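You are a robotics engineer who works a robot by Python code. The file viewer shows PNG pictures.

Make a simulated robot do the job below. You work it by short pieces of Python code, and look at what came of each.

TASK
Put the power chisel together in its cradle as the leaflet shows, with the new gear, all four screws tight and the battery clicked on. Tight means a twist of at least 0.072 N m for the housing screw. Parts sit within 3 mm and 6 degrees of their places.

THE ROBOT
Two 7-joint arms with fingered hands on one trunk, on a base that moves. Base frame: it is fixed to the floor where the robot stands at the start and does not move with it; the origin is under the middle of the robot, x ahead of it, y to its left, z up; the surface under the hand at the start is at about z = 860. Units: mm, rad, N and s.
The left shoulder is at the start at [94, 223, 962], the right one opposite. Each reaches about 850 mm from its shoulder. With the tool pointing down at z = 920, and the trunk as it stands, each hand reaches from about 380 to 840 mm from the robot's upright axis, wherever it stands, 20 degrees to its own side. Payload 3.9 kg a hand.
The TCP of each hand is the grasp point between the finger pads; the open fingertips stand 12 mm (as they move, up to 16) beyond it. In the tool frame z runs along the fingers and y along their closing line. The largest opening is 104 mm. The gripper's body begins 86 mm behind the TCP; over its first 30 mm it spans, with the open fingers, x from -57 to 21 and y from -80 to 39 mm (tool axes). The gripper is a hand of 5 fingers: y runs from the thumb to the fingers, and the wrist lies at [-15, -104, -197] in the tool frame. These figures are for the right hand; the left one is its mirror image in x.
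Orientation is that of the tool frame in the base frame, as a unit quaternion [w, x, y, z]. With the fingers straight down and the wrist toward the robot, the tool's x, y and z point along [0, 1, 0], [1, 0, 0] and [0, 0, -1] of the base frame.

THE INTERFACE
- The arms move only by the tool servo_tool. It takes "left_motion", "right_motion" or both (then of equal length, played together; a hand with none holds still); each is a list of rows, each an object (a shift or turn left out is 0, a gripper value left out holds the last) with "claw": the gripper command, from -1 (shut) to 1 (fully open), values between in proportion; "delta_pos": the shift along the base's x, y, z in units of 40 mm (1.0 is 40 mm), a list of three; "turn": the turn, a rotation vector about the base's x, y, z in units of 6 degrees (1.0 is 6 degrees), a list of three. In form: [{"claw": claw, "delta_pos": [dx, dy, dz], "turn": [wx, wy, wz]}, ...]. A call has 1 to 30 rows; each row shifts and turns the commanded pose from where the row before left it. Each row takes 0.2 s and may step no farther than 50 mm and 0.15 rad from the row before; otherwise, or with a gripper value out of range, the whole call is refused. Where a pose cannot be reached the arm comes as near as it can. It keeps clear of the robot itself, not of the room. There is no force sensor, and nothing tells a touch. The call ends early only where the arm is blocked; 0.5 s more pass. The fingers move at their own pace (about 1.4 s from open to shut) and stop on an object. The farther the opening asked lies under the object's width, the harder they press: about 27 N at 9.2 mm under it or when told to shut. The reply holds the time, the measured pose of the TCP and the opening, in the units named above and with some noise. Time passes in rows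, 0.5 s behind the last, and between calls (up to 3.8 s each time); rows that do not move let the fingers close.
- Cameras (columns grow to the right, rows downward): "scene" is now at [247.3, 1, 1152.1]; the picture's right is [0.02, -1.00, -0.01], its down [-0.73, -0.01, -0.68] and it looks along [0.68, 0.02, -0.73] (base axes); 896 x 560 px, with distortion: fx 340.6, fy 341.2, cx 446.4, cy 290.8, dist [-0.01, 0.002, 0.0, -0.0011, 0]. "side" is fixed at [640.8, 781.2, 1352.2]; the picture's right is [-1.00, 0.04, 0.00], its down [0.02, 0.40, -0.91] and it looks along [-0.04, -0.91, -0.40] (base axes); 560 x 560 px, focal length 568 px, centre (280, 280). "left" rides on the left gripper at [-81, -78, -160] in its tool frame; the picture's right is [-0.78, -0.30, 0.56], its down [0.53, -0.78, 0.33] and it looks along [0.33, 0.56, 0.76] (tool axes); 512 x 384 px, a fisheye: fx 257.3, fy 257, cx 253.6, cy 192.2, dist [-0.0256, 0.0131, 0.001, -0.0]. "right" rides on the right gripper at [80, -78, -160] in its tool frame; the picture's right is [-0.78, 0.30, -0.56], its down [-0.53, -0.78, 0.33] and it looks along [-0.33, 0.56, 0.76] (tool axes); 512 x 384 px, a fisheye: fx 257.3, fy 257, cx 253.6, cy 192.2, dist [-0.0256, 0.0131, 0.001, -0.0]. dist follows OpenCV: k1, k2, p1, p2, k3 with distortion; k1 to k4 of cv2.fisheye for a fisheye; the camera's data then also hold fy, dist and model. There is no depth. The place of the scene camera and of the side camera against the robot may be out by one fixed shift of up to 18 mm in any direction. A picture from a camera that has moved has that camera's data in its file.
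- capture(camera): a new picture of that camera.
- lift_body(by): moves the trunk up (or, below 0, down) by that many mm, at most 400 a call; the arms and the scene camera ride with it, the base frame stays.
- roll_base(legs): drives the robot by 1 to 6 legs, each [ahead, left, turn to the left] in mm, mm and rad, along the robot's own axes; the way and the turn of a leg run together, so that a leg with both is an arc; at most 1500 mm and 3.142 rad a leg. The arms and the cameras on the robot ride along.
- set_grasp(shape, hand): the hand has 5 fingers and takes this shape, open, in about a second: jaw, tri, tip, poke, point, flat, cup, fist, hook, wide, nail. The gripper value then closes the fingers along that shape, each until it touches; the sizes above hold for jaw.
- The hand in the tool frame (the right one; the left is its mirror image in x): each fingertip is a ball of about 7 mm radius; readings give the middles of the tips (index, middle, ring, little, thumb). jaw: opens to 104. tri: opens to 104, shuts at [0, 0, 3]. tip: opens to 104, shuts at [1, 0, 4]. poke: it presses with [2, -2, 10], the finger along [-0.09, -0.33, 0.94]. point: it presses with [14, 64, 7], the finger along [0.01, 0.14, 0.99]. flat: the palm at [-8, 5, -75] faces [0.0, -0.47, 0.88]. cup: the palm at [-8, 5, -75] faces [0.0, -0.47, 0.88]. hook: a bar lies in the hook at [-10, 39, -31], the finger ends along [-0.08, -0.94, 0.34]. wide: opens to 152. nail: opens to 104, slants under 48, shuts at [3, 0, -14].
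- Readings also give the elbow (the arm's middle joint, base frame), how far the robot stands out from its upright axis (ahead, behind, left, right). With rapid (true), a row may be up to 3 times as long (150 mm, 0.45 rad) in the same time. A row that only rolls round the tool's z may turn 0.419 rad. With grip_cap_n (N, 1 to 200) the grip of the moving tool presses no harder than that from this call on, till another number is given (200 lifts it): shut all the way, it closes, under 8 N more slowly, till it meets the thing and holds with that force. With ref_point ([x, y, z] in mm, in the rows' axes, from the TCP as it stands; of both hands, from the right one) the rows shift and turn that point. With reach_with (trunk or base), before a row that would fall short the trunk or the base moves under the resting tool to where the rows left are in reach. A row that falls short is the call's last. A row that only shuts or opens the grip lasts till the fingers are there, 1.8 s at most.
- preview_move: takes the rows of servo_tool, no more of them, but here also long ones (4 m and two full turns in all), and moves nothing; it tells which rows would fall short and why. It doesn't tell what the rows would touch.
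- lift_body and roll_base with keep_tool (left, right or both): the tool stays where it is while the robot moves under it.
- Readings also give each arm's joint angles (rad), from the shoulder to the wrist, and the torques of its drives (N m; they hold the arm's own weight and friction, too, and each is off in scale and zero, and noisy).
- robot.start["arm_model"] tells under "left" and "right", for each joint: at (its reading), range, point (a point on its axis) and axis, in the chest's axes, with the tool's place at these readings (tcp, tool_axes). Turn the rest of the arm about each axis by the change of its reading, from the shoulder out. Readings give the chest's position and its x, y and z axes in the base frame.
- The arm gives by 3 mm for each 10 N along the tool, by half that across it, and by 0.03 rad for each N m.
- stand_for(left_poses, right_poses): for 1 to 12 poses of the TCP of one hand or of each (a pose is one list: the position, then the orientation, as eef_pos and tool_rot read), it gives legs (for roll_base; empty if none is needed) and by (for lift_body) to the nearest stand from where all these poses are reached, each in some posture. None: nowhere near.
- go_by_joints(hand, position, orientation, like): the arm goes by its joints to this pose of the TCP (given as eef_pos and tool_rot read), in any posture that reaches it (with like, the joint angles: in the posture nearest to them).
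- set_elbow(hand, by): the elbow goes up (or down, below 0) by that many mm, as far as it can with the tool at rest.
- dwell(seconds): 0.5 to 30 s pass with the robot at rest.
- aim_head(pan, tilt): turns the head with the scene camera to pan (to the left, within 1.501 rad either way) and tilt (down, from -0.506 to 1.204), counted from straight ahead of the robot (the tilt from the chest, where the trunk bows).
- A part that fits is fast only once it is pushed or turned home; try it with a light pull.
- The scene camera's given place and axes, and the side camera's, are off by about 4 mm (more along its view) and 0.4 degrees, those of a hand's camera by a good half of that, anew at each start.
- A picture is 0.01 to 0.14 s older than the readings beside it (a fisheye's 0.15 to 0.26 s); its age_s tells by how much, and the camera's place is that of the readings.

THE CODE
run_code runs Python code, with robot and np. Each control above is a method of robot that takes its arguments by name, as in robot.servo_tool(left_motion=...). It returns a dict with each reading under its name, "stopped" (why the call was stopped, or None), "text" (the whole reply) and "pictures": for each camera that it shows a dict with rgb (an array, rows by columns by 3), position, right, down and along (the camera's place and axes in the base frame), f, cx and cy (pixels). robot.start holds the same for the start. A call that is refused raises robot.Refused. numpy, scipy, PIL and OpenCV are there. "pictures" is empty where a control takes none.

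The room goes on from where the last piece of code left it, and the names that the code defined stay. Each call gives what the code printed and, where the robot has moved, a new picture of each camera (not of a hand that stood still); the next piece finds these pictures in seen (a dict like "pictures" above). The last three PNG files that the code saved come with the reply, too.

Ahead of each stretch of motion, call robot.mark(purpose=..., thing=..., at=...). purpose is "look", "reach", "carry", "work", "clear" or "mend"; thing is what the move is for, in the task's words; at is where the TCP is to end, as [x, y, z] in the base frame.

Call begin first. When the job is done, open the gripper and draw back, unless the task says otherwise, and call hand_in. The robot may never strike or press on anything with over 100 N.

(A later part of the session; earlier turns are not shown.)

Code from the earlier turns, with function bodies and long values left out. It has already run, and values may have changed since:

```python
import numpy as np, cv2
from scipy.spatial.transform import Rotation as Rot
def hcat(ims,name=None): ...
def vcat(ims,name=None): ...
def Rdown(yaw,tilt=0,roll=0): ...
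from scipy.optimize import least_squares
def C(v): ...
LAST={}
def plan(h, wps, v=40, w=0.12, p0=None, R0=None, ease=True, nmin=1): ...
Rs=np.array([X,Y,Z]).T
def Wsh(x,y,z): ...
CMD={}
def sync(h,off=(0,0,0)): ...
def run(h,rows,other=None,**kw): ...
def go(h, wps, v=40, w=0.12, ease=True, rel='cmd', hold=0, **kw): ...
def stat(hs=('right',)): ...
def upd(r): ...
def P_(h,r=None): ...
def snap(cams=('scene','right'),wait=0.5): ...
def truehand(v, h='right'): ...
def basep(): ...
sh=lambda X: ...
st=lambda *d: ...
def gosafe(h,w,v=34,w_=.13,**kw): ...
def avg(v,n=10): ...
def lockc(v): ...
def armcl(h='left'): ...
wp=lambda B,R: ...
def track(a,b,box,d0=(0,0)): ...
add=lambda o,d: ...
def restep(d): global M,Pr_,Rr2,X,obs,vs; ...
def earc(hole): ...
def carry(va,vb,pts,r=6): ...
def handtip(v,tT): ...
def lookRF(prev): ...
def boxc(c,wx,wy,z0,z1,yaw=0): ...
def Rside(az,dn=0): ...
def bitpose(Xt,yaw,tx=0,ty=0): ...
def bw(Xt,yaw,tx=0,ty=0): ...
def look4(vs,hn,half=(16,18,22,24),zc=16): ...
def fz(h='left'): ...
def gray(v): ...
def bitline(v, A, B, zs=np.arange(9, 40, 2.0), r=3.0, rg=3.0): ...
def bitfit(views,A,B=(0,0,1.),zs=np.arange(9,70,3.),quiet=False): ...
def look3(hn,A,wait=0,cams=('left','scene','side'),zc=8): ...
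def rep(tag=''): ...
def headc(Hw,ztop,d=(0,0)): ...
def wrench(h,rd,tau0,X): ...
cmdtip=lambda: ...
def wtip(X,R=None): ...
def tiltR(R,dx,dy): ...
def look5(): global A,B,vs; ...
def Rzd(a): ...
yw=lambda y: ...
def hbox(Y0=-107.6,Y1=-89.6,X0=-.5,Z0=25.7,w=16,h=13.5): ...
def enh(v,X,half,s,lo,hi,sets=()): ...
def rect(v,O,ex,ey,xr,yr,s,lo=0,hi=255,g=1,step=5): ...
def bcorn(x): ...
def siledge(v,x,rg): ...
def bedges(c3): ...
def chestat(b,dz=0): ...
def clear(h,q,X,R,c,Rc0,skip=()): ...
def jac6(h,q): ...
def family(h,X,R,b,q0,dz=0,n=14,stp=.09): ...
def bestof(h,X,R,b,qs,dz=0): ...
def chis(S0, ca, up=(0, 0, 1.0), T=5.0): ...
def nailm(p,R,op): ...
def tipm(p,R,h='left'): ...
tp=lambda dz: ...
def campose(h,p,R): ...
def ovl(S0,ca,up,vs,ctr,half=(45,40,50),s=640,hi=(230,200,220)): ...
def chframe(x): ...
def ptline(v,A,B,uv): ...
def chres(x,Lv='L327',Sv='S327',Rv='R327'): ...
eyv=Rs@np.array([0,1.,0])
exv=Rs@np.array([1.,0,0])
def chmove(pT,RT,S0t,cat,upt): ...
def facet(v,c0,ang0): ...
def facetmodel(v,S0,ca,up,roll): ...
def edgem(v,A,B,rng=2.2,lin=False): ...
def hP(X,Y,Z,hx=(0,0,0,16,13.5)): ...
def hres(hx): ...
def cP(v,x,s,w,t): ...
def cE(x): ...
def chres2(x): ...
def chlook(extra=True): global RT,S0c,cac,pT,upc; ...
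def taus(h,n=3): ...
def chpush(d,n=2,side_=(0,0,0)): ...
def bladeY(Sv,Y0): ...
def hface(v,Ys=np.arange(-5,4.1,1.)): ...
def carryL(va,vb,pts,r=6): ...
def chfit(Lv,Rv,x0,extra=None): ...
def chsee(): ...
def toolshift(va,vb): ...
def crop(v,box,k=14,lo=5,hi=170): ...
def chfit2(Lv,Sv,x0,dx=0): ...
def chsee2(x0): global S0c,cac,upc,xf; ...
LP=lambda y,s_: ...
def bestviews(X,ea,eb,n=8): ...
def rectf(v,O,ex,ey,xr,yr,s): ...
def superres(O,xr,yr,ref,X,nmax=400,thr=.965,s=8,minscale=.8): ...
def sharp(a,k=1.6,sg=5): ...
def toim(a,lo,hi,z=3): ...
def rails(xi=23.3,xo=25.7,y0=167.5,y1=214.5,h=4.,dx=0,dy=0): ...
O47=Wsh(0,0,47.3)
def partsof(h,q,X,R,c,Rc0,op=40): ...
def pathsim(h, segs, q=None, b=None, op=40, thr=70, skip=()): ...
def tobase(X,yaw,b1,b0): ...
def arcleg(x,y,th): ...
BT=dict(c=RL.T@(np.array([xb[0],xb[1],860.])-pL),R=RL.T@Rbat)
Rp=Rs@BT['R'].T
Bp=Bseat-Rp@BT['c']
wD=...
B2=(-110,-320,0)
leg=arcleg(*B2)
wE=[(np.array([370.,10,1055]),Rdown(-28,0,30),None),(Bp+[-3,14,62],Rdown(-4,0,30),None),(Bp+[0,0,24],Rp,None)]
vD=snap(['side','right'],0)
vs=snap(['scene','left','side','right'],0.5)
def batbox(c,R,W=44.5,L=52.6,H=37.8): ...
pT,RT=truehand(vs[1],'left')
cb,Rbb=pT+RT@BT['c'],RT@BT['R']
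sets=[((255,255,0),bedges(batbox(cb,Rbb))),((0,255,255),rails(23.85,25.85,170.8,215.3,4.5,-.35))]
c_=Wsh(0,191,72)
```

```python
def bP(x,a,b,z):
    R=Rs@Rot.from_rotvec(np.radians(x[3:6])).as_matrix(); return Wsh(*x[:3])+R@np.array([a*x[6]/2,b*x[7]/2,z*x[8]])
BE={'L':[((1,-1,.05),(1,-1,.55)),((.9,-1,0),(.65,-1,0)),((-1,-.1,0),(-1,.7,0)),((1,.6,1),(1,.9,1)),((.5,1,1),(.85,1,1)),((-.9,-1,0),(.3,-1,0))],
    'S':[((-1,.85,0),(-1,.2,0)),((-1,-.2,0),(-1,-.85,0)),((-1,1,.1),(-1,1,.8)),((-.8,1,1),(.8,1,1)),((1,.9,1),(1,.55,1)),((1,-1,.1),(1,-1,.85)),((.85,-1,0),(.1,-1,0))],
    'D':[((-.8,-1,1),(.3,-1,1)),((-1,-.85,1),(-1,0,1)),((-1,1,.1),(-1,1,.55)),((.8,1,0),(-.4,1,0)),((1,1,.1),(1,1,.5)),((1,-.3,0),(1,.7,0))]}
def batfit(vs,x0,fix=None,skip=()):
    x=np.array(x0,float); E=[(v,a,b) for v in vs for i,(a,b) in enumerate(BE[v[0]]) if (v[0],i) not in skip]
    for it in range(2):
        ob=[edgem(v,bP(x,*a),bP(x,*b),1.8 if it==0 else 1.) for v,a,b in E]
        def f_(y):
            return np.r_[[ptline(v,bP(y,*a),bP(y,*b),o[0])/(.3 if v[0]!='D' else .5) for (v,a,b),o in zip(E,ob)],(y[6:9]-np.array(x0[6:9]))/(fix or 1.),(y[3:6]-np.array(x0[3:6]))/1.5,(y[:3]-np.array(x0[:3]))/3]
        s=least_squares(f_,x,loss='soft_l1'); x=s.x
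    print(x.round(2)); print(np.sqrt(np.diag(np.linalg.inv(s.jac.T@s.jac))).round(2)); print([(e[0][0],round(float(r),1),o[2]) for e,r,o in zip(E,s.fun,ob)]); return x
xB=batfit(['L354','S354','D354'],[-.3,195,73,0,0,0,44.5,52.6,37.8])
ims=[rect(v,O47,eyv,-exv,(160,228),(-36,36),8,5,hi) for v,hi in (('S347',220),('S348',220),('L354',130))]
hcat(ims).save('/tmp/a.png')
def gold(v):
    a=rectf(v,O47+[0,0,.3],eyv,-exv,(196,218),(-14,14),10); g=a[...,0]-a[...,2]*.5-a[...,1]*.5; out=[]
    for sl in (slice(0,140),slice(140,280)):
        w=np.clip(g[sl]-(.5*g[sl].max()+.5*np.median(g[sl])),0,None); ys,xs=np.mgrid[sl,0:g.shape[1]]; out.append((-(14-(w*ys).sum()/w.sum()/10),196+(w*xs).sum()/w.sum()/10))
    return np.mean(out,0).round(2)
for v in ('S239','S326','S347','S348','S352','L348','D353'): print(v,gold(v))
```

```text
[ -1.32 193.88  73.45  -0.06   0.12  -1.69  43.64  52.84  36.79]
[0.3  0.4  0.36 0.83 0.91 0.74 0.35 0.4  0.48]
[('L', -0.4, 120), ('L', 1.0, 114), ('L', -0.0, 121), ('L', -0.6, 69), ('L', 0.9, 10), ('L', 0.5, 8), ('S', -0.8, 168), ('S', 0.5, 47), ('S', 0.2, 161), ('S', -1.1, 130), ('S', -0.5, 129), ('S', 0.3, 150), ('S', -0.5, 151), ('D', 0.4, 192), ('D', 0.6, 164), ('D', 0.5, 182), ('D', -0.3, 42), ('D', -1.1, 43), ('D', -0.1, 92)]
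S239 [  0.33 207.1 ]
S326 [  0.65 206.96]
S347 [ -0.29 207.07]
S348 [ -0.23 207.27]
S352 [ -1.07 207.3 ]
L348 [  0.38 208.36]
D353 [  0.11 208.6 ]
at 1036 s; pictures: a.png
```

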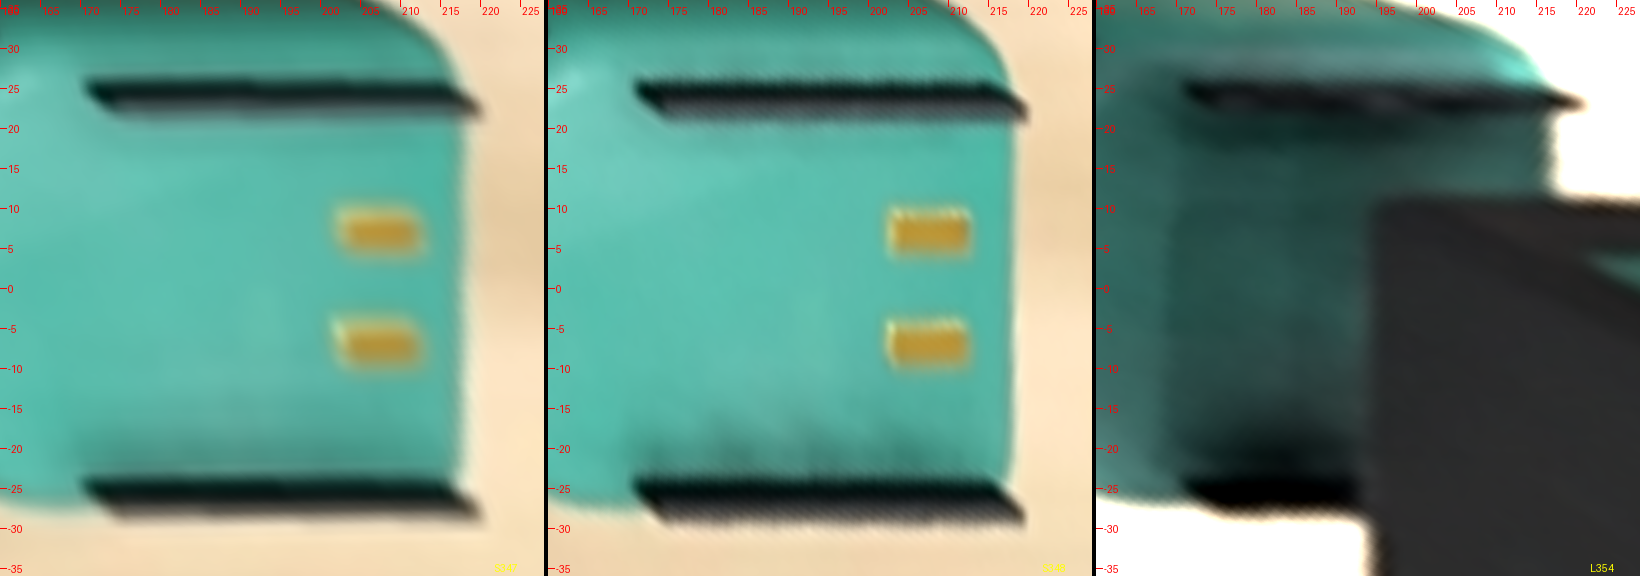

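```python
pg=CMD['left'][0]+Rs@np.array([1.0,-1.1,-19.]); Rg=Rzd(1.3)@CMD['left'][1]
go('left',[(pg,Rg,None)],v=7,w=.03); stat(['left'])
def batsee(x0,skip=(),wait=.5):
    vs=snap(['scene','left','side'],wait)
    for v in vs: avg(v,12)
    for v in vs[:2]: lockc(v)
    x=batfit([vs[1],vs[0],vs[2]],x0,fix=.15,skip=skip)
    R=Rs@Rot.from_rotvec(np.radians(x[3:6])).as_matrix()
    sets=[((255,255,0),bedges(batbox(Wsh(*x[:3]),R,*x[6:9]))),((0,255,255),rails(23.85,25.85,170.6,215.1,4.5,-.3))]
    c_=Wsh(0,191,x[2]+12)
    vcat([hcat([enh(v,c_,52,640,0,hi,ss) for v,hi in zip(vs,(150,130,150))]) for ss in (sets,[])]).save('/tmp/a.png'); return vs,x
vs,xB2=batsee([-.3,192.8,54.4,0,0,-.4,*xB[6:9]],skip=[('S',6),('D',5)])
```

```text
rows 5 err [-0.21  2.19  2.28] [ 0.11  0.37 -0.23] meas-cmd [-0.21  2.19  2.28] [ 0.11  0.37 -0.23]
left t 1037.2 [ 409.2  -126.02  958.47] ypr [-0.03  0.28 30.13] open 35.5 q [ 1.98  0.63 -1.7   1.96  1.02 -1.77  1.07] m-c [-0.21  2.19  2.28]
views ['S355', 'L355', 'D355']
S355 2 holes; px before [ 0.2 -0.1  0.2  0.1] after [ 0. -0.  0.  0.]
[ 0.04  0.    0.    0.   -0.   -0.  ]
L355 1 holes; px before [-0.3 -0.8] after [-0. -0.]
[-0.14 -0.51  0.27 -0.    0.    0.  ]
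[  0.09 193.09  54.16   0.98   1.53  -0.99  43.73  52.89  36.92]
[0.39 0.51 0.33 0.93 1.12 0.78 0.17 0.16 0.21]
[('L', 1.4, 119), ('L', -5.0, 4), ('L', -0.3, 19), ('L', 0.1, 57), ('L', -0.0, 9), ('L', -0.6, 5), ('S', 0.8, 31), ('S', 0.7, 10), ('S', 0.1, 161), ('S', -2.1, 95), ('S', -0.5, 171), ('S', -0.9, 160), ('D', 1.2, 139), ('D', 0.4, 168), ('D', 0.8, 133), ('D', -0.2, 9), ('D', -0.3, 18)]
at 1038 s; pictures: scene, left, side, a.png
```

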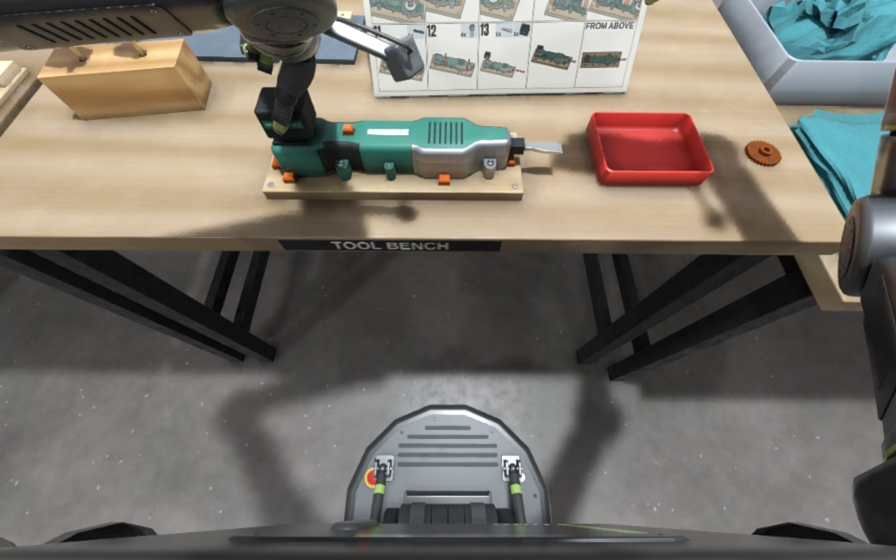

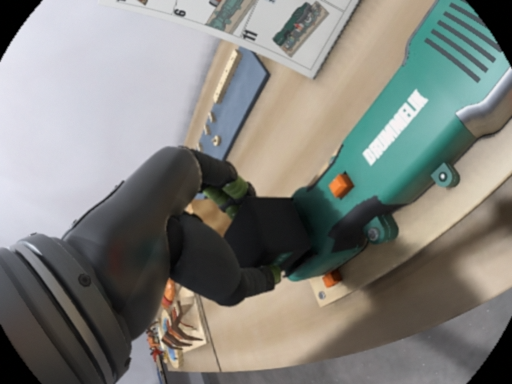

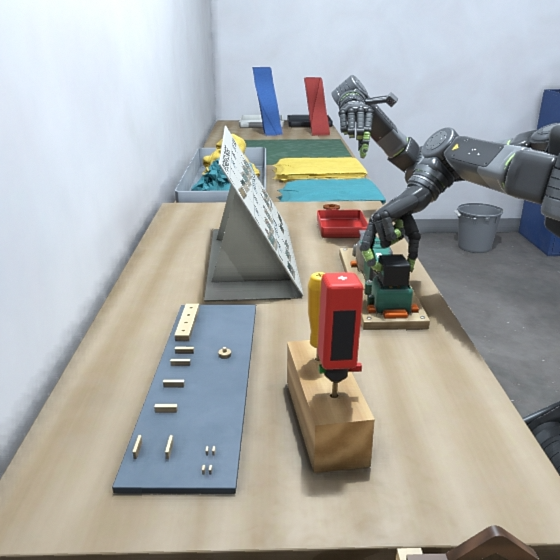

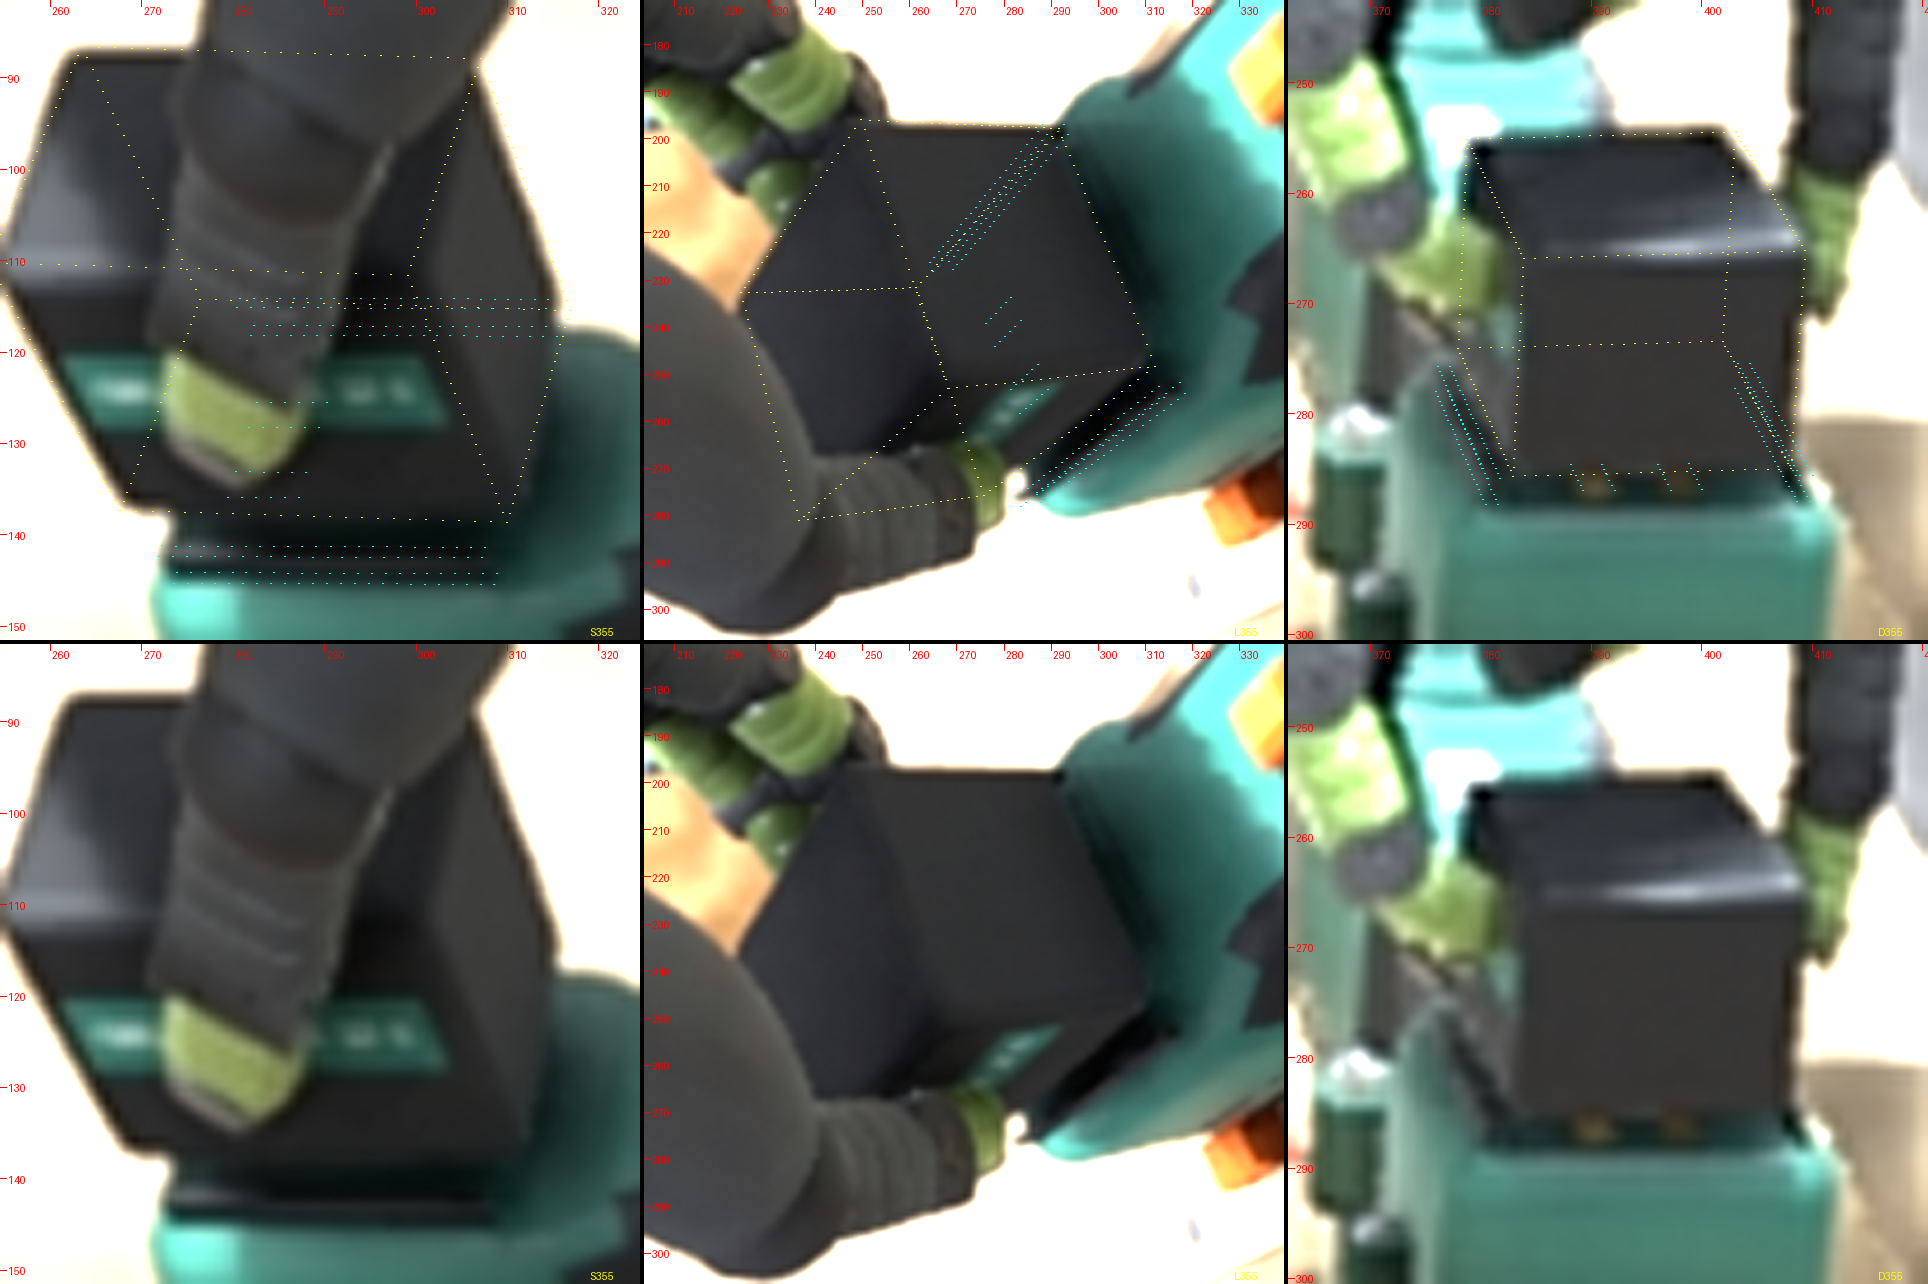

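```python
robot.mark(purpose='work',thing='press the battery on until it clicks',at=[409,-126.5,950])
TL0=taus('left'); p_start=P_('left').copy()
def bpush(dz,n=1,side_=(0,0,0)):
    run('left',[st(*((np.array([0,0,dz])+Rs@np.array(side_))/n)) for i in range(n)])
    F,s=wrench('left',LAST,TL0,P_('left'))
    print('moved',(Rs.T@(P_('left')-p_start)).round(2),'cmd z %.1f'%CMD['left'][0][2],'F',F.round(1),'open',LAST['left_opening'])
    return F
F=bpush(-4,2,(-.3,-.3,0))
for i in range(6):
    if F[2]>6: break
    F=bpush(-2)
vs,xB3=batsee([-.3,192.8,48,0,0,0,*xB[6:9]],skip=[('S',6),('D',5),('L',1),('S',1),('S',0)],wait=0)
```

```text
moved [-1.19 -0.64 -2.19] cmd z 952.2 F [-0.7 -0.3  6.3 -0. ] open 35.5
views ['S356', 'L356', 'D356']
S356 2 holes; px before [ 0.2 -0.   0.1 -0. ] after [ 0. -0. -0. -0.]
[ 0.02 -0.01  0.02  0.   -0.   -0.  ]
L356 1 holes; px before [-1.1 -1. ] after [-0. -0.]
[-0.67 -0.64  0.47 -0.    0.   -0.  ]
[  0.34 192.62  50.15   1.17  -1.09   0.17  43.67  52.85  36.88]
[0.37 0.46 0.36 0.91 1.24 0.79 0.14 0.14 0.18]
[('L', 0.0, 93), ('L', -0.2, 6), ('L', 0.1, 4), ('L', -0.1, 9), ('L', 0.7, 2), ('S', 0.3, 161), ('S', -0.2, 10), ('S', -0.7, 30), ('S', -0.8, 157), ('D', 0.3, 26), ('D', -0.7, 115), ('D', 0.4, 117), ('D', 2.7, 46), ('D', -0.6, 15)]
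at 1039 s; pictures: scene, side, a.png
```

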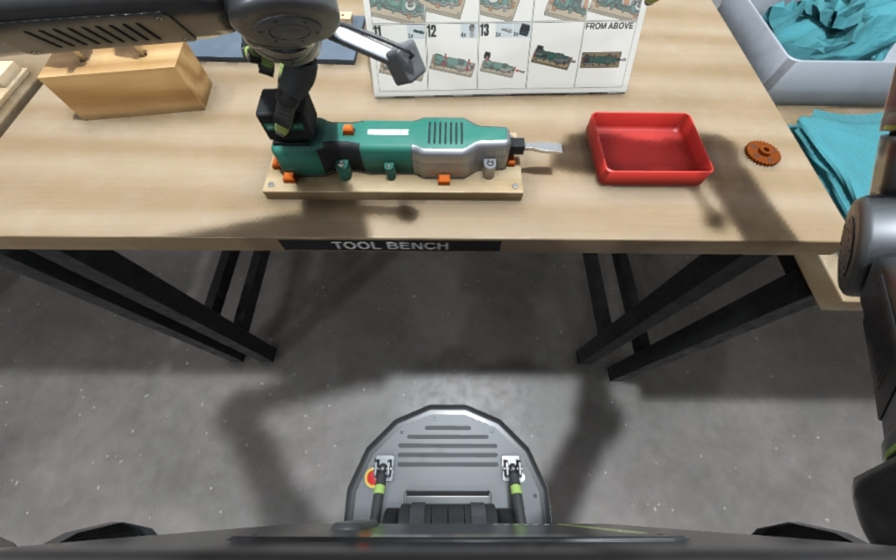

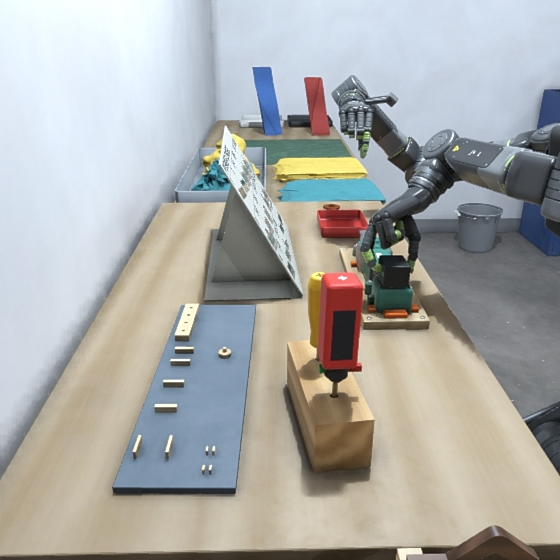

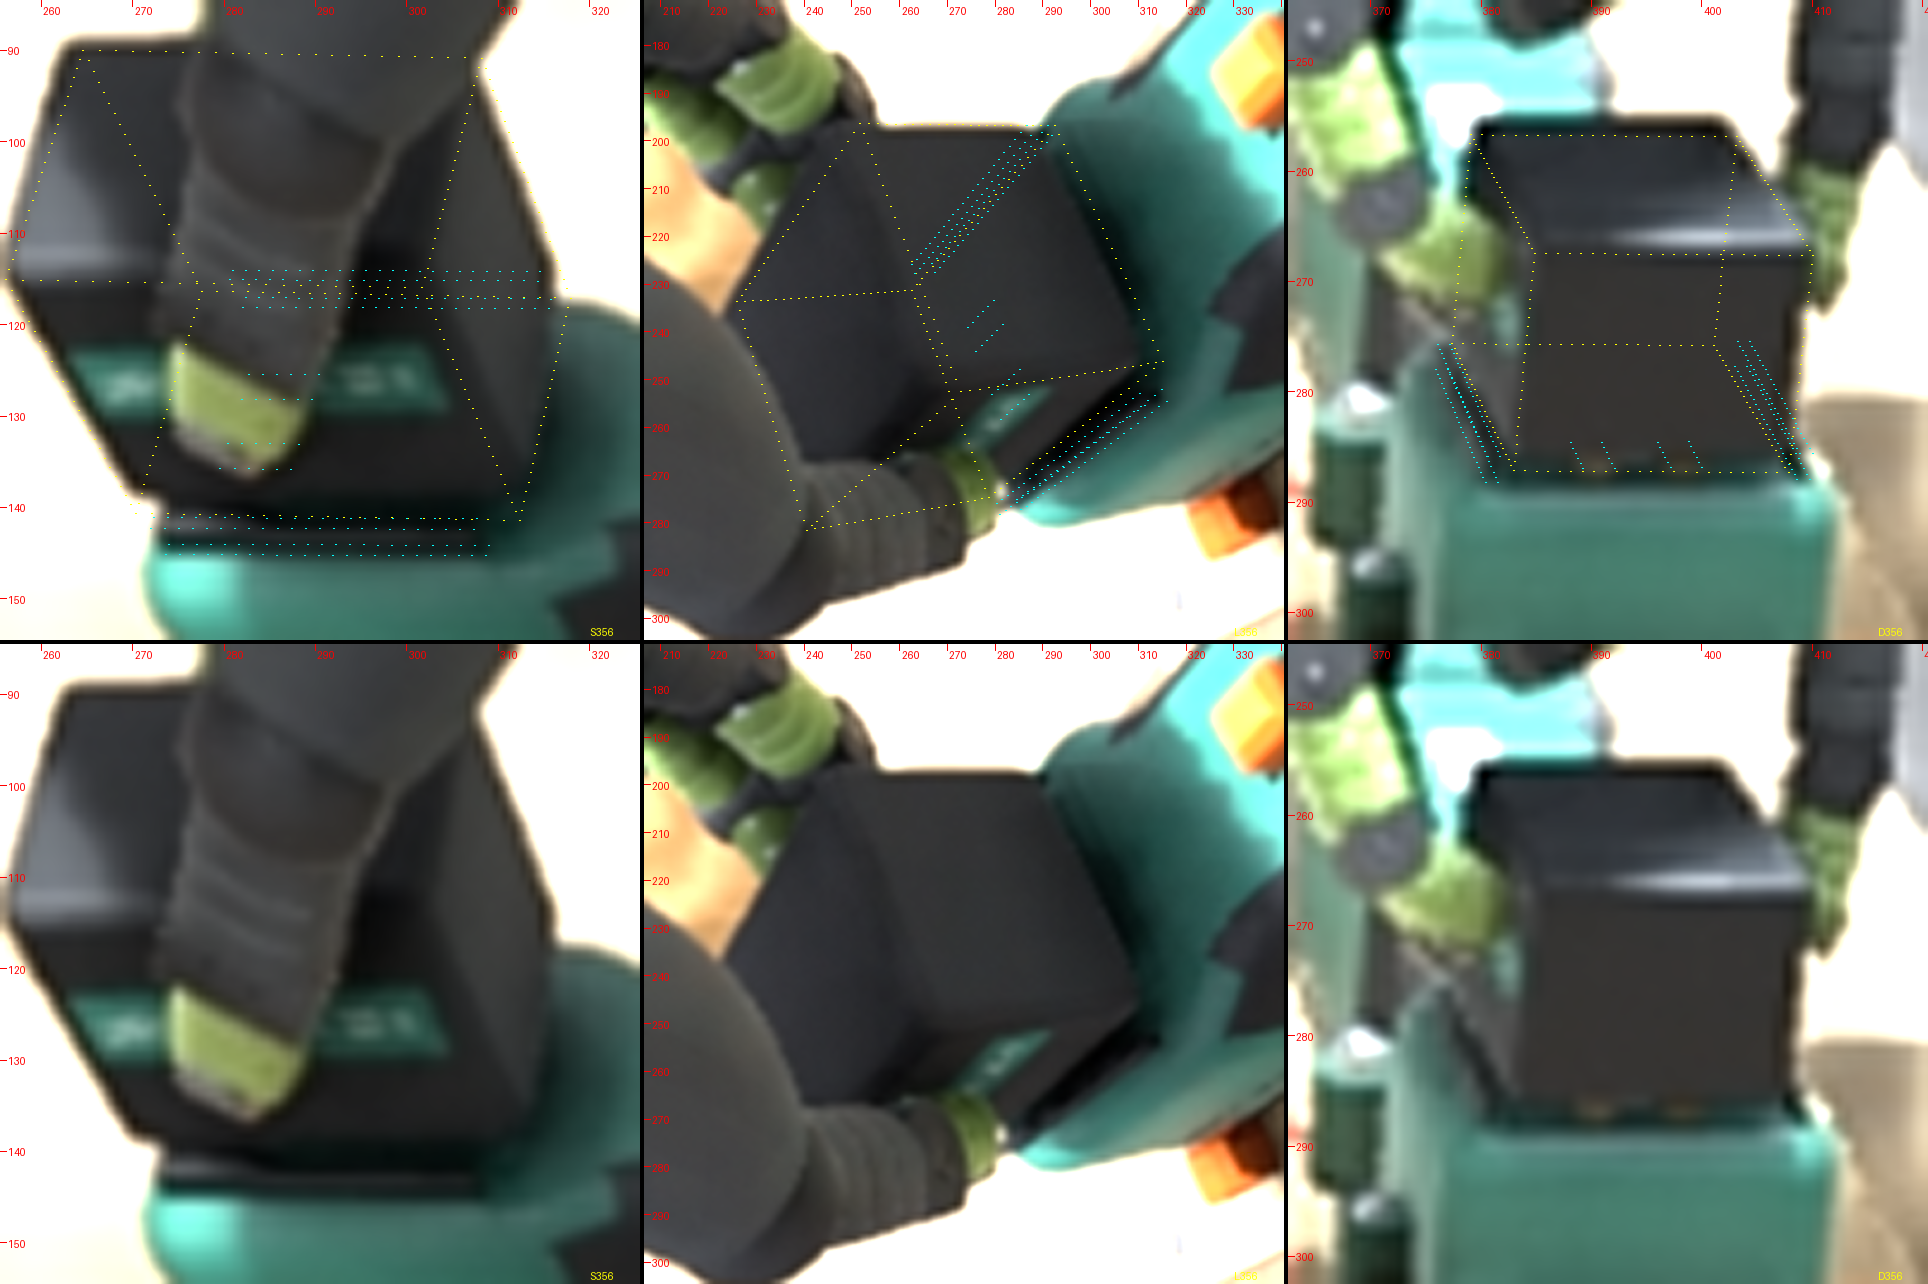

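```python
def bPi(x,d,a,b,z):
    # point on the inner box of a rounded box; x pose (sh), d=(W,L,H,r)
    R=Rs@Rot.from_rotvec(np.radians(x[3:6])).as_matrix(); W,L,H,r=d
    return Wsh(*x[:3])+R@np.array([a*(W/2-r),b*(L/2-r),r+z*(H-2*r)])
def sil(v,x,d,a,b):
    A,B=bPi(x,d,*a),bPi(x,d,*b); p=C(v); ctr=bPi(x,d,0,0,.5); M=(A+B)/2; n=np.cross(B-A,M-p['position']); n/=np.linalg.norm(n); n*=np.sign(n@(M-ctr))
    return A+n*d[3],B+n*d[3]
SE={'354':{'L':[((1,-1,.05),(1,-1,.5)),((.98,-1,0),(.75,-1,0)),((-1,-.1,0),(-1,.7,0)),((1,.6,1),(1,.95,1)),((-.9,-1,0),(.3,-1,0))],
           'S':[((-1,.95,0),(-1,.35,0)),((-1,-.2,0),(-1,-.9,0)),((-1,1,.1),(-1,1,.9)),((-.9,1,1),(.9,1,1)),((1,.95,1),(1,.6,1)),((1,-1,.1),(1,-1,.85)),((.9,-1,0),(.1,-1,0))],
           'D':[((-.9,-1,1),(.2,-1,1)),((-1,-.9,1),(-1,0,1)),((-1,1,.05),(-1,1,.5)),((.9,1,0),(-.4,1,0)),((1,-.3,0),(1,.7,0))],
           'R':[((-.7,1,1),(.7,1,1)),((-.8,-1,0),(.5,-1,0))]},
    '355':{'L':[((1,-1,.15),(1,-1,.7)),((1,.6,1),(1,.95,1))],
           'S':[((-1,1,.1),(-1,1,.9)),((-.9,1,1),(.9,1,1)),((1,.95,1),(1,.6,1)),((1,-1,.15),(1,-1,.85)),((-1,.98,0),(-1,.88,0)),((.5,-1,0),(-.3,-1,0))],
           'D':[((-.9,-1,1),(-.3,-1,1)),((.55,-1,1),(.95,-1,1)),((-1,-.9,1),(-1,0,1)),((-1,1,.25),(-1,1,.6)),((.9,1,0),(.5,1,0)),((-.5,1,0),(-.85,1,0))]}}
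SE['356']=SE['355']
lockc('R354')
P0={'354':[-1,193.9,73.,0,0,-1],'355':[0,193,54,0,0,0],'356':[0,193,51.7,0,0,0]}; d0=np.array([45.5,54.5,38,2.])
y=np.r_[d0,np.concatenate([P0[k] for k in P0])]
E=[(k,c+k,a,b) for k in P0 for c in SE[k] for a,b in SE[k][c]]; ix={k:4+6*i for i,k in enumerate(P0)}
for it in range(3):
    ob=[edgem(v,*sil(v,y[ix[k]:ix[k]+6],y[:4],a,b),1.8 if it==0 else 1.) for k,v,a,b in E]
    def f_(y):
        r=[ptline(v,*sil(v,y[ix[k]:ix[k]+6],y[:4],a,b),o[0])/(.25 if o[2]>40 else .5) for (k,v,a,b),o in zip(E,ob)]
        return np.r_[r,(y[:4]-d0)/[1,1.5,1,1],y[ix['354']+3:ix['354']+6]/2,(y[ix['355']+3:ix['355']+6]-y[ix['354']+3:ix['354']+6]-[0,0,1.17])/.25,(y[ix['356']+3:ix['356']+6]-y[ix['355']+3:ix['355']+6])/3]
    s=least_squares(f_,y,loss='soft_l1'); y=s.x
sg=np.sqrt(np.diag(np.linalg.inv(s.jac.T@s.jac)))
print('dims',y[:4].round(2),sg[:4].round(2))
for k in P0: print(k,y[ix[k]:ix[k]+6].round(2),sg[ix[k]:ix[k]+6].round(2))
print([(e[1],round(float(r),1),o[2]) for e,r,o in zip(E,s.fun,ob)])
yB=y.copy()
```

```text
R354 2 holes; px before [ 0.7 -0.2  0.5  0. ] after [ 0.1 -0.1 -0.   0.1]
[ 0.41 -0.03  0.27  0.   -0.   -0.  ]
dims [44.6  54.28 38.37  2.33] [0.49 0.49 0.51 0.8 ]
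354 [ -1.38 194.04  72.82   0.32   0.48  -0.37] [0.24 0.27 0.34 0.56 0.78 0.56]
355 [  0.48 193.04  54.11   0.3    0.51   0.9 ] [0.38 0.28 0.41 0.58 0.8  0.58]
356 [  0.7  192.34  52.35  -1.5   -0.54   0.87] [0.48 0.3  0.4  0.96 1.24 0.95]
[('L354', -0.6, 120), ('L354', 0.5, 114), ('L354', 0.5, 121), ('L354', -0.4, 69), ('L354', -0.1, 8), ('S354', -0.3, 175), ('S354', 2.0, 47), ('S354', -0.1, 164), ('S354', -0.0, 131), ('S354', -0.3, 140), ('S354', 0.7, 151), ('S354', -1.1, 152), ('D354', -0.1, 191), ('D354', 0.5, 174), ('D354', -0.5, 182), ('D354', -0.3, 40), ('D354', -0.2, 97), ('R354', 0.5, 68), ('R354', -2.8, 67), ('L355', 0.3, 113), ('L355', 0.3, 58), ('S355', -0.1, 163), ('S355', -0.2, 145), ('S355', 0.3, 173), ('S355', -0.0, 162), ('S355', 0.7, 150), ('S355', 0.3, 3), ('D355', 1.2, 187), ('D355', -0.8, 160), ('D355', 0.9, 177), ('D355', 0.7, 177), ('D355', -0.5, 7), ('D355', -1.0, 6), ('L356', -0.6, 101), ('L356', 1.1, 54), ('S356', 0.3, 162), ('S356', 0.2, 137), ('S356', 0.2, 141), ('S356', 0.3, 160), ('S356', 0.4, 93), ('S356', 0.1, 5), ('D356', 0.2, 221), ('D356', 0.6, 209), ('D356', 1.4, 164), ('D356', 0.7, 165), ('D356', 1.6, 11), ('D356', 0.2, 11)]
at 1039 s; pictures: none, as the robot has not moved
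```

```python
rows=[st(*(Rs@np.array([-1.1,.2,.3]))) for i in range(2)]
for r_ in rows: r_['turn']=[0,0,-.4/6]
run('left',rows); F,s=wrench('left',LAST,TL0,P_('left')); print((Rs.T@(P_('left')-p_start)).round(2),F.round(1))
def batsee2(x0,wait=0):
    vs=snap(['scene','left','side'],wait); k=vs[0][1:]
    for v in vs: avg(v,12)
    for v in vs[:2]: lockc(v)
    E=[(c+k,a,b) for c in SE['355'] for a,b in SE['355'][c]]; x=np.array(x0,float); d=yB[:4]
    best=None
    for dz in (-2.5,0,2.5):
        x=np.array(x0,float)+[0,0,dz,0,0,0]
        for it in range(3):
            ob=[edgem(v,*sil(v,x,d,a,b),1.8 if it==0 else 1.) for v,a,b in E]
            f_=lambda y:np.r_[[ptline(v,*sil(v,y,d,a,b),o[0])/(.25 if o[2]>40 else .8) for (v,a,b),o in zip(E,ob)],y[3:6]/2.5]
            s=least_squares(f_,x,loss='soft_l1'); x=s.x
        sc=sum(o[2] for o in ob)-30*s.cost
        if best is None or sc>best[0]: best=(sc,x,s,ob)
    sc,x,s,ob=best; print('battery',x.round(2),np.sqrt(np.diag(np.linalg.inv(s.jac.T@s.jac))).round(2)); print([(e[0][0],round(float(r),1),o[2]) for e,r,o in zip(E,s.fun,ob)])
    R=Rs@Rot.from_rotvec(np.radians(x[3:6])).as_matrix()
    sets=[((255,255,0),bedges(batbox(Wsh(*x[:3]),R,*d[:3]))),((0,255,255),rails(23.85,25.85,170.6,215.1,4.5,-.3))]
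    c_=Wsh(0,191,62)
    vcat([hcat([enh(v,c_,52,640,0,hi,ss) for v,hi in zip(vs,(150,130,150))]) for ss in (sets,[])]).save('/tmp/a.png'); return vs,x
vs,xB3=batsee2([-.5,192.6,50.5,0,0,0])
```

```text
[-1.45 -1.82 -4.84] [ 2.8 -0.3  0.1  0.1]
views ['S357', 'L357', 'D357']
S357 2 holes; px before [0.2 0.1 0.2 0.1] after [-0.  0.  0.  0.]
[ 0.04  0.02 -0.01  0.   -0.   -0.  ]
L357 1 holes; px before [-1.4  0.7] after [-0.  0.]
[-0.9   0.46  0.04  0.    0.   -0.  ]
battery [ -1.02 192.4   50.32  -1.9    0.99  -1.1 ] [0.48 0.29 0.24 0.99 1.17 0.85]
[('L', -0.2, 124), ('L', 0.2, 56), ('S', -0.1, 164), ('S', -0.1, 147), ('S', 0.6, 187), ('S', 0.3, 163), ('S', -0.5, 80), ('S', -0.9, 8), ('D', -0.0, 215), ('D', 0.8, 163), ('D', 0.7, 185), ('D', 0.5, 182), ('D', 1.2, 18), ('D', 1.2, 34)]
at 1040 s; pictures: scene, side, a.png
```

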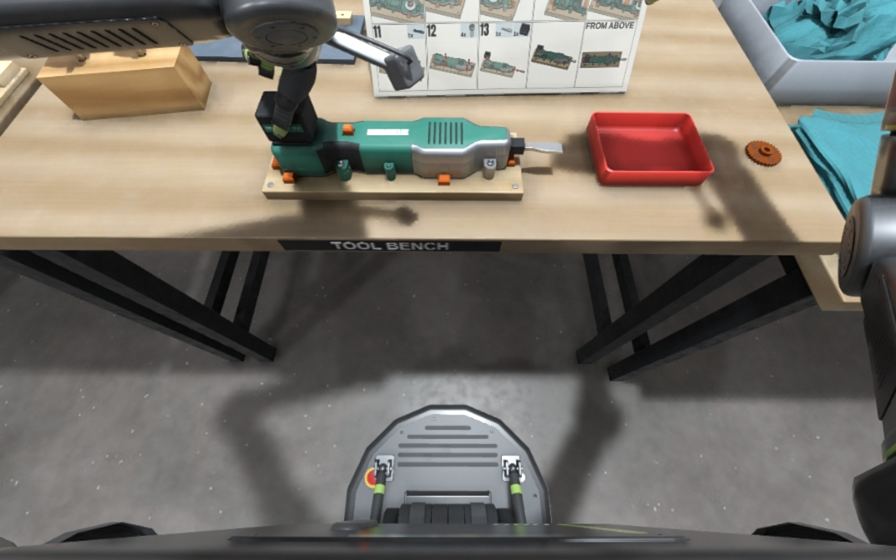

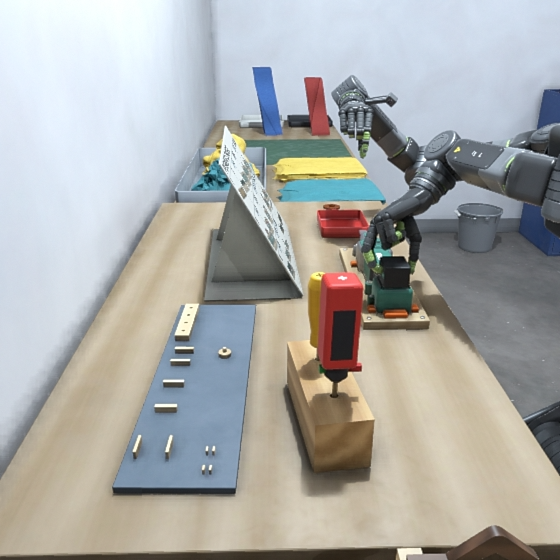

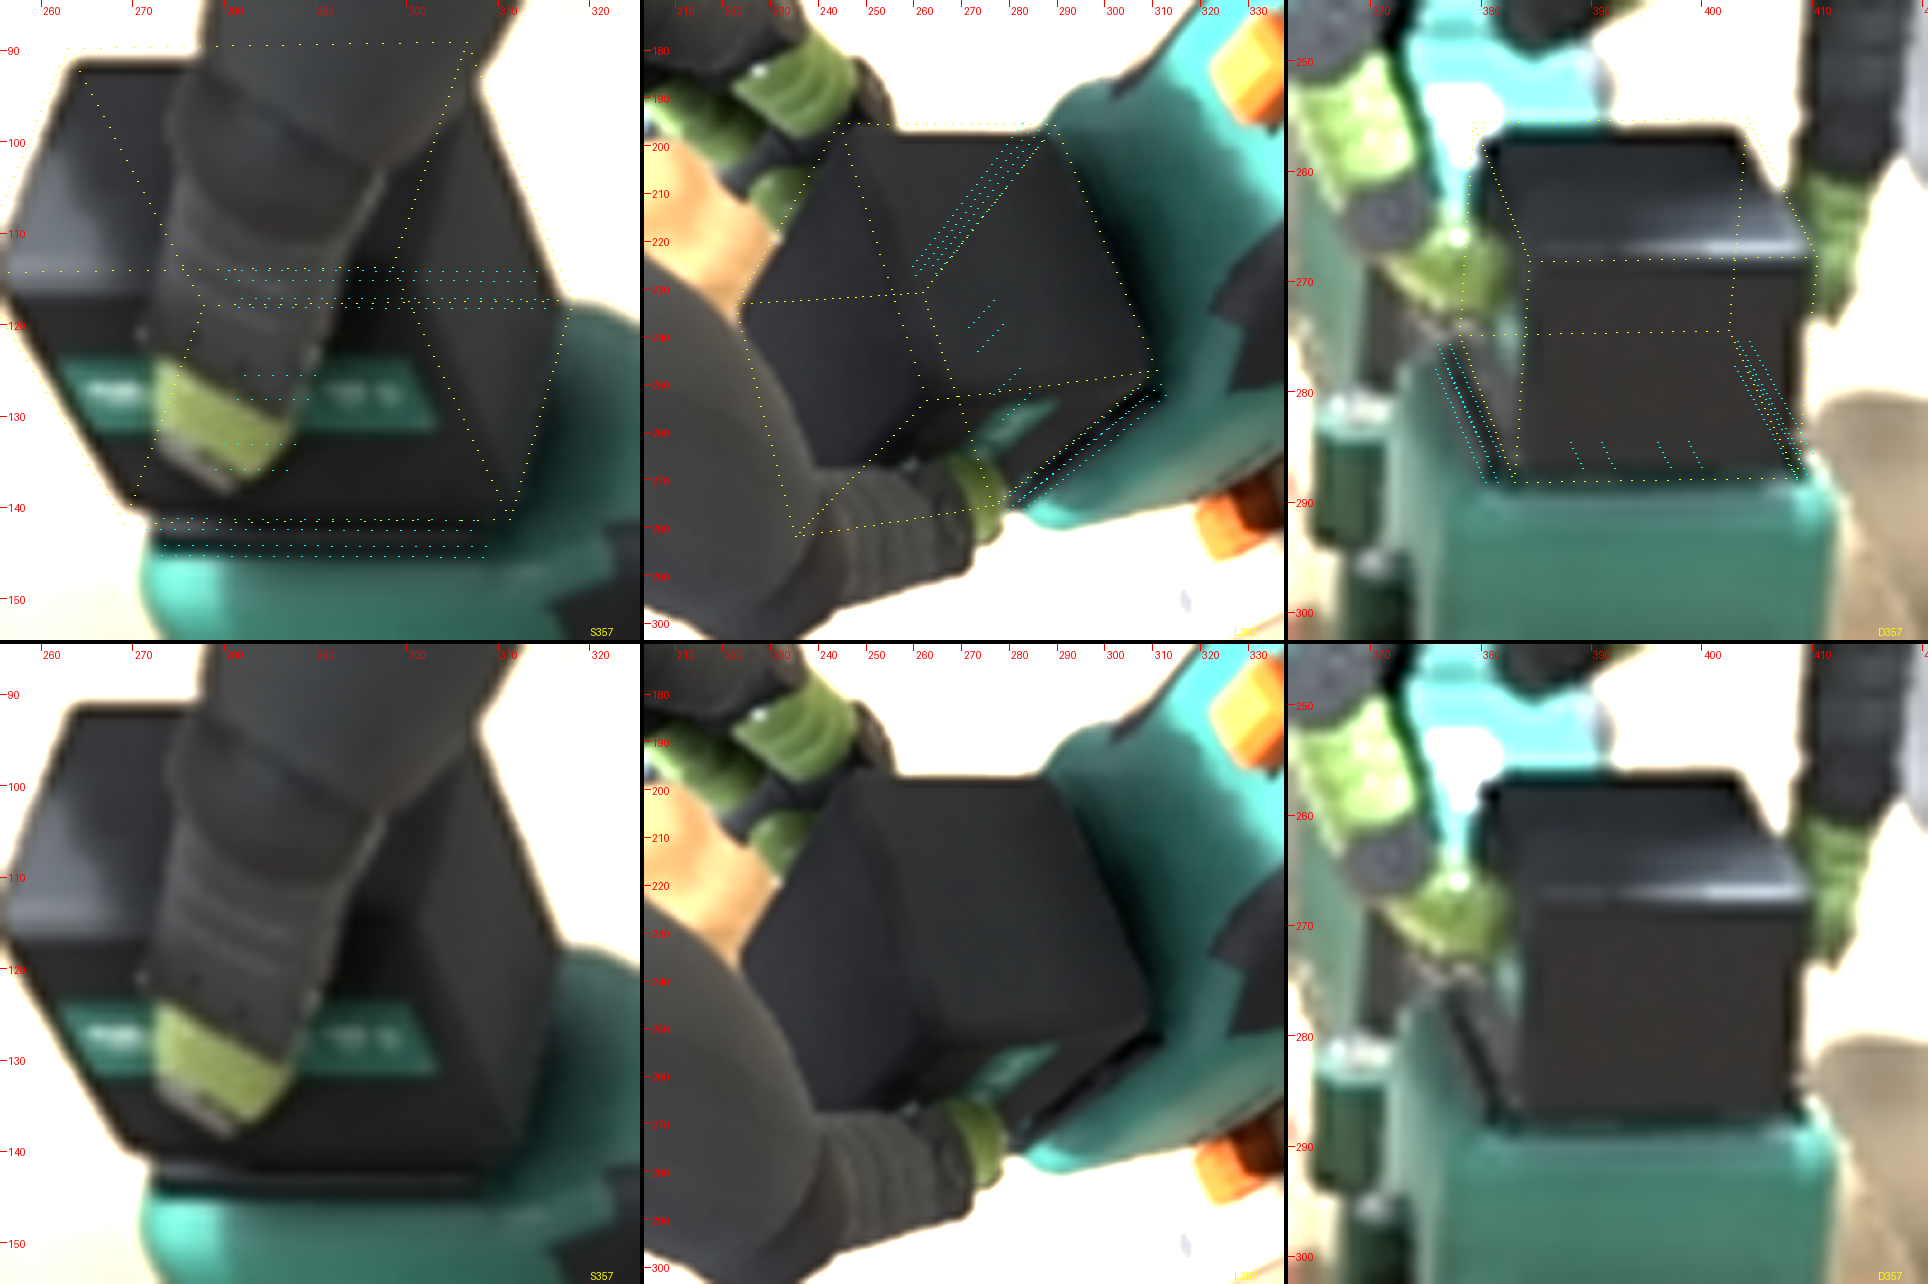

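```python
F=bpush(-2.5,2,(.9,.4,0))
for i in range(7):
    if F[2]>22 or np.hypot(F[0],F[1])>9: break
    F=bpush(-1.7)
vs,xB3=batsee2([-.5,192.6,48,0,0,0])
```

```text
moved [-0.75 -0.01 -5.32] cmd z 950.3 F [ 0.5 -0.6  4.2  0. ] open 34.4
moved [-1.12 -0.32 -5.67] cmd z 948.6 F [-0.6 -0.8  7.5 -0. ] open 34.7
moved [-1.02 -1.02 -6.89] cmd z 946.9 F [ 1.9  0.4  8.3 -0.1] open 35.1
moved [-0.98 -1.   -7.03] cmd z 945.2 F [ 1.5 -0.1 10.7  0. ] open 35.1
moved [-0.97 -2.05 -7.2 ] cmd z 943.5 F [-0.4  1.5 14.5 -0.1] open 35.5
moved [-1.   -2.09 -7.45] cmd z 941.8 F [ 0.6  1.  16.2  0. ] open 35.5
moved [-0.26 -0.07 -8.17] cmd z 940.1 F [-1.9  0.6 19.3  0.2] open 35.6
moved [-0.19 -0.15 -8.56] cmd z 938.4 F [-1.7 -0.5 22.7  0.1] open 35.7
views ['S358', 'L358', 'D358']
S358 2 holes; px before [ 0.1 -0.   0.4 -0.1] after [-0.1  0.   0.2 -0. ]
[ 0.07  0.01 -0.08 -0.   -0.   -0.  ]
L358 1 holes; px before [-0.5  0. ] after [-0.  0.]
[-0.35  0.03  0.08 -0.    0.   -0.  ]
battery [ -0.97 192.36  48.29  -1.39   1.63  -1.79] [0.48 0.3  0.23 0.9  1.19 0.99]
[('L', -0.5, 97), ('L', -1.0, 56), ('S', 0.4, 164), ('S', -0.1, 132), ('S', -0.9, 159), ('S', 0.4, 166), ('S', -1.8, 58), ('S', -0.7, 9), ('D', 0.3, 223), ('D', 0.6, 161), ('D', 0.9, 164), ('D', 1.1, 143), ('D', 0.4, 41), ('D', 1.2, 45)]
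at 1043 s; pictures: scene, left, side, a.png
```

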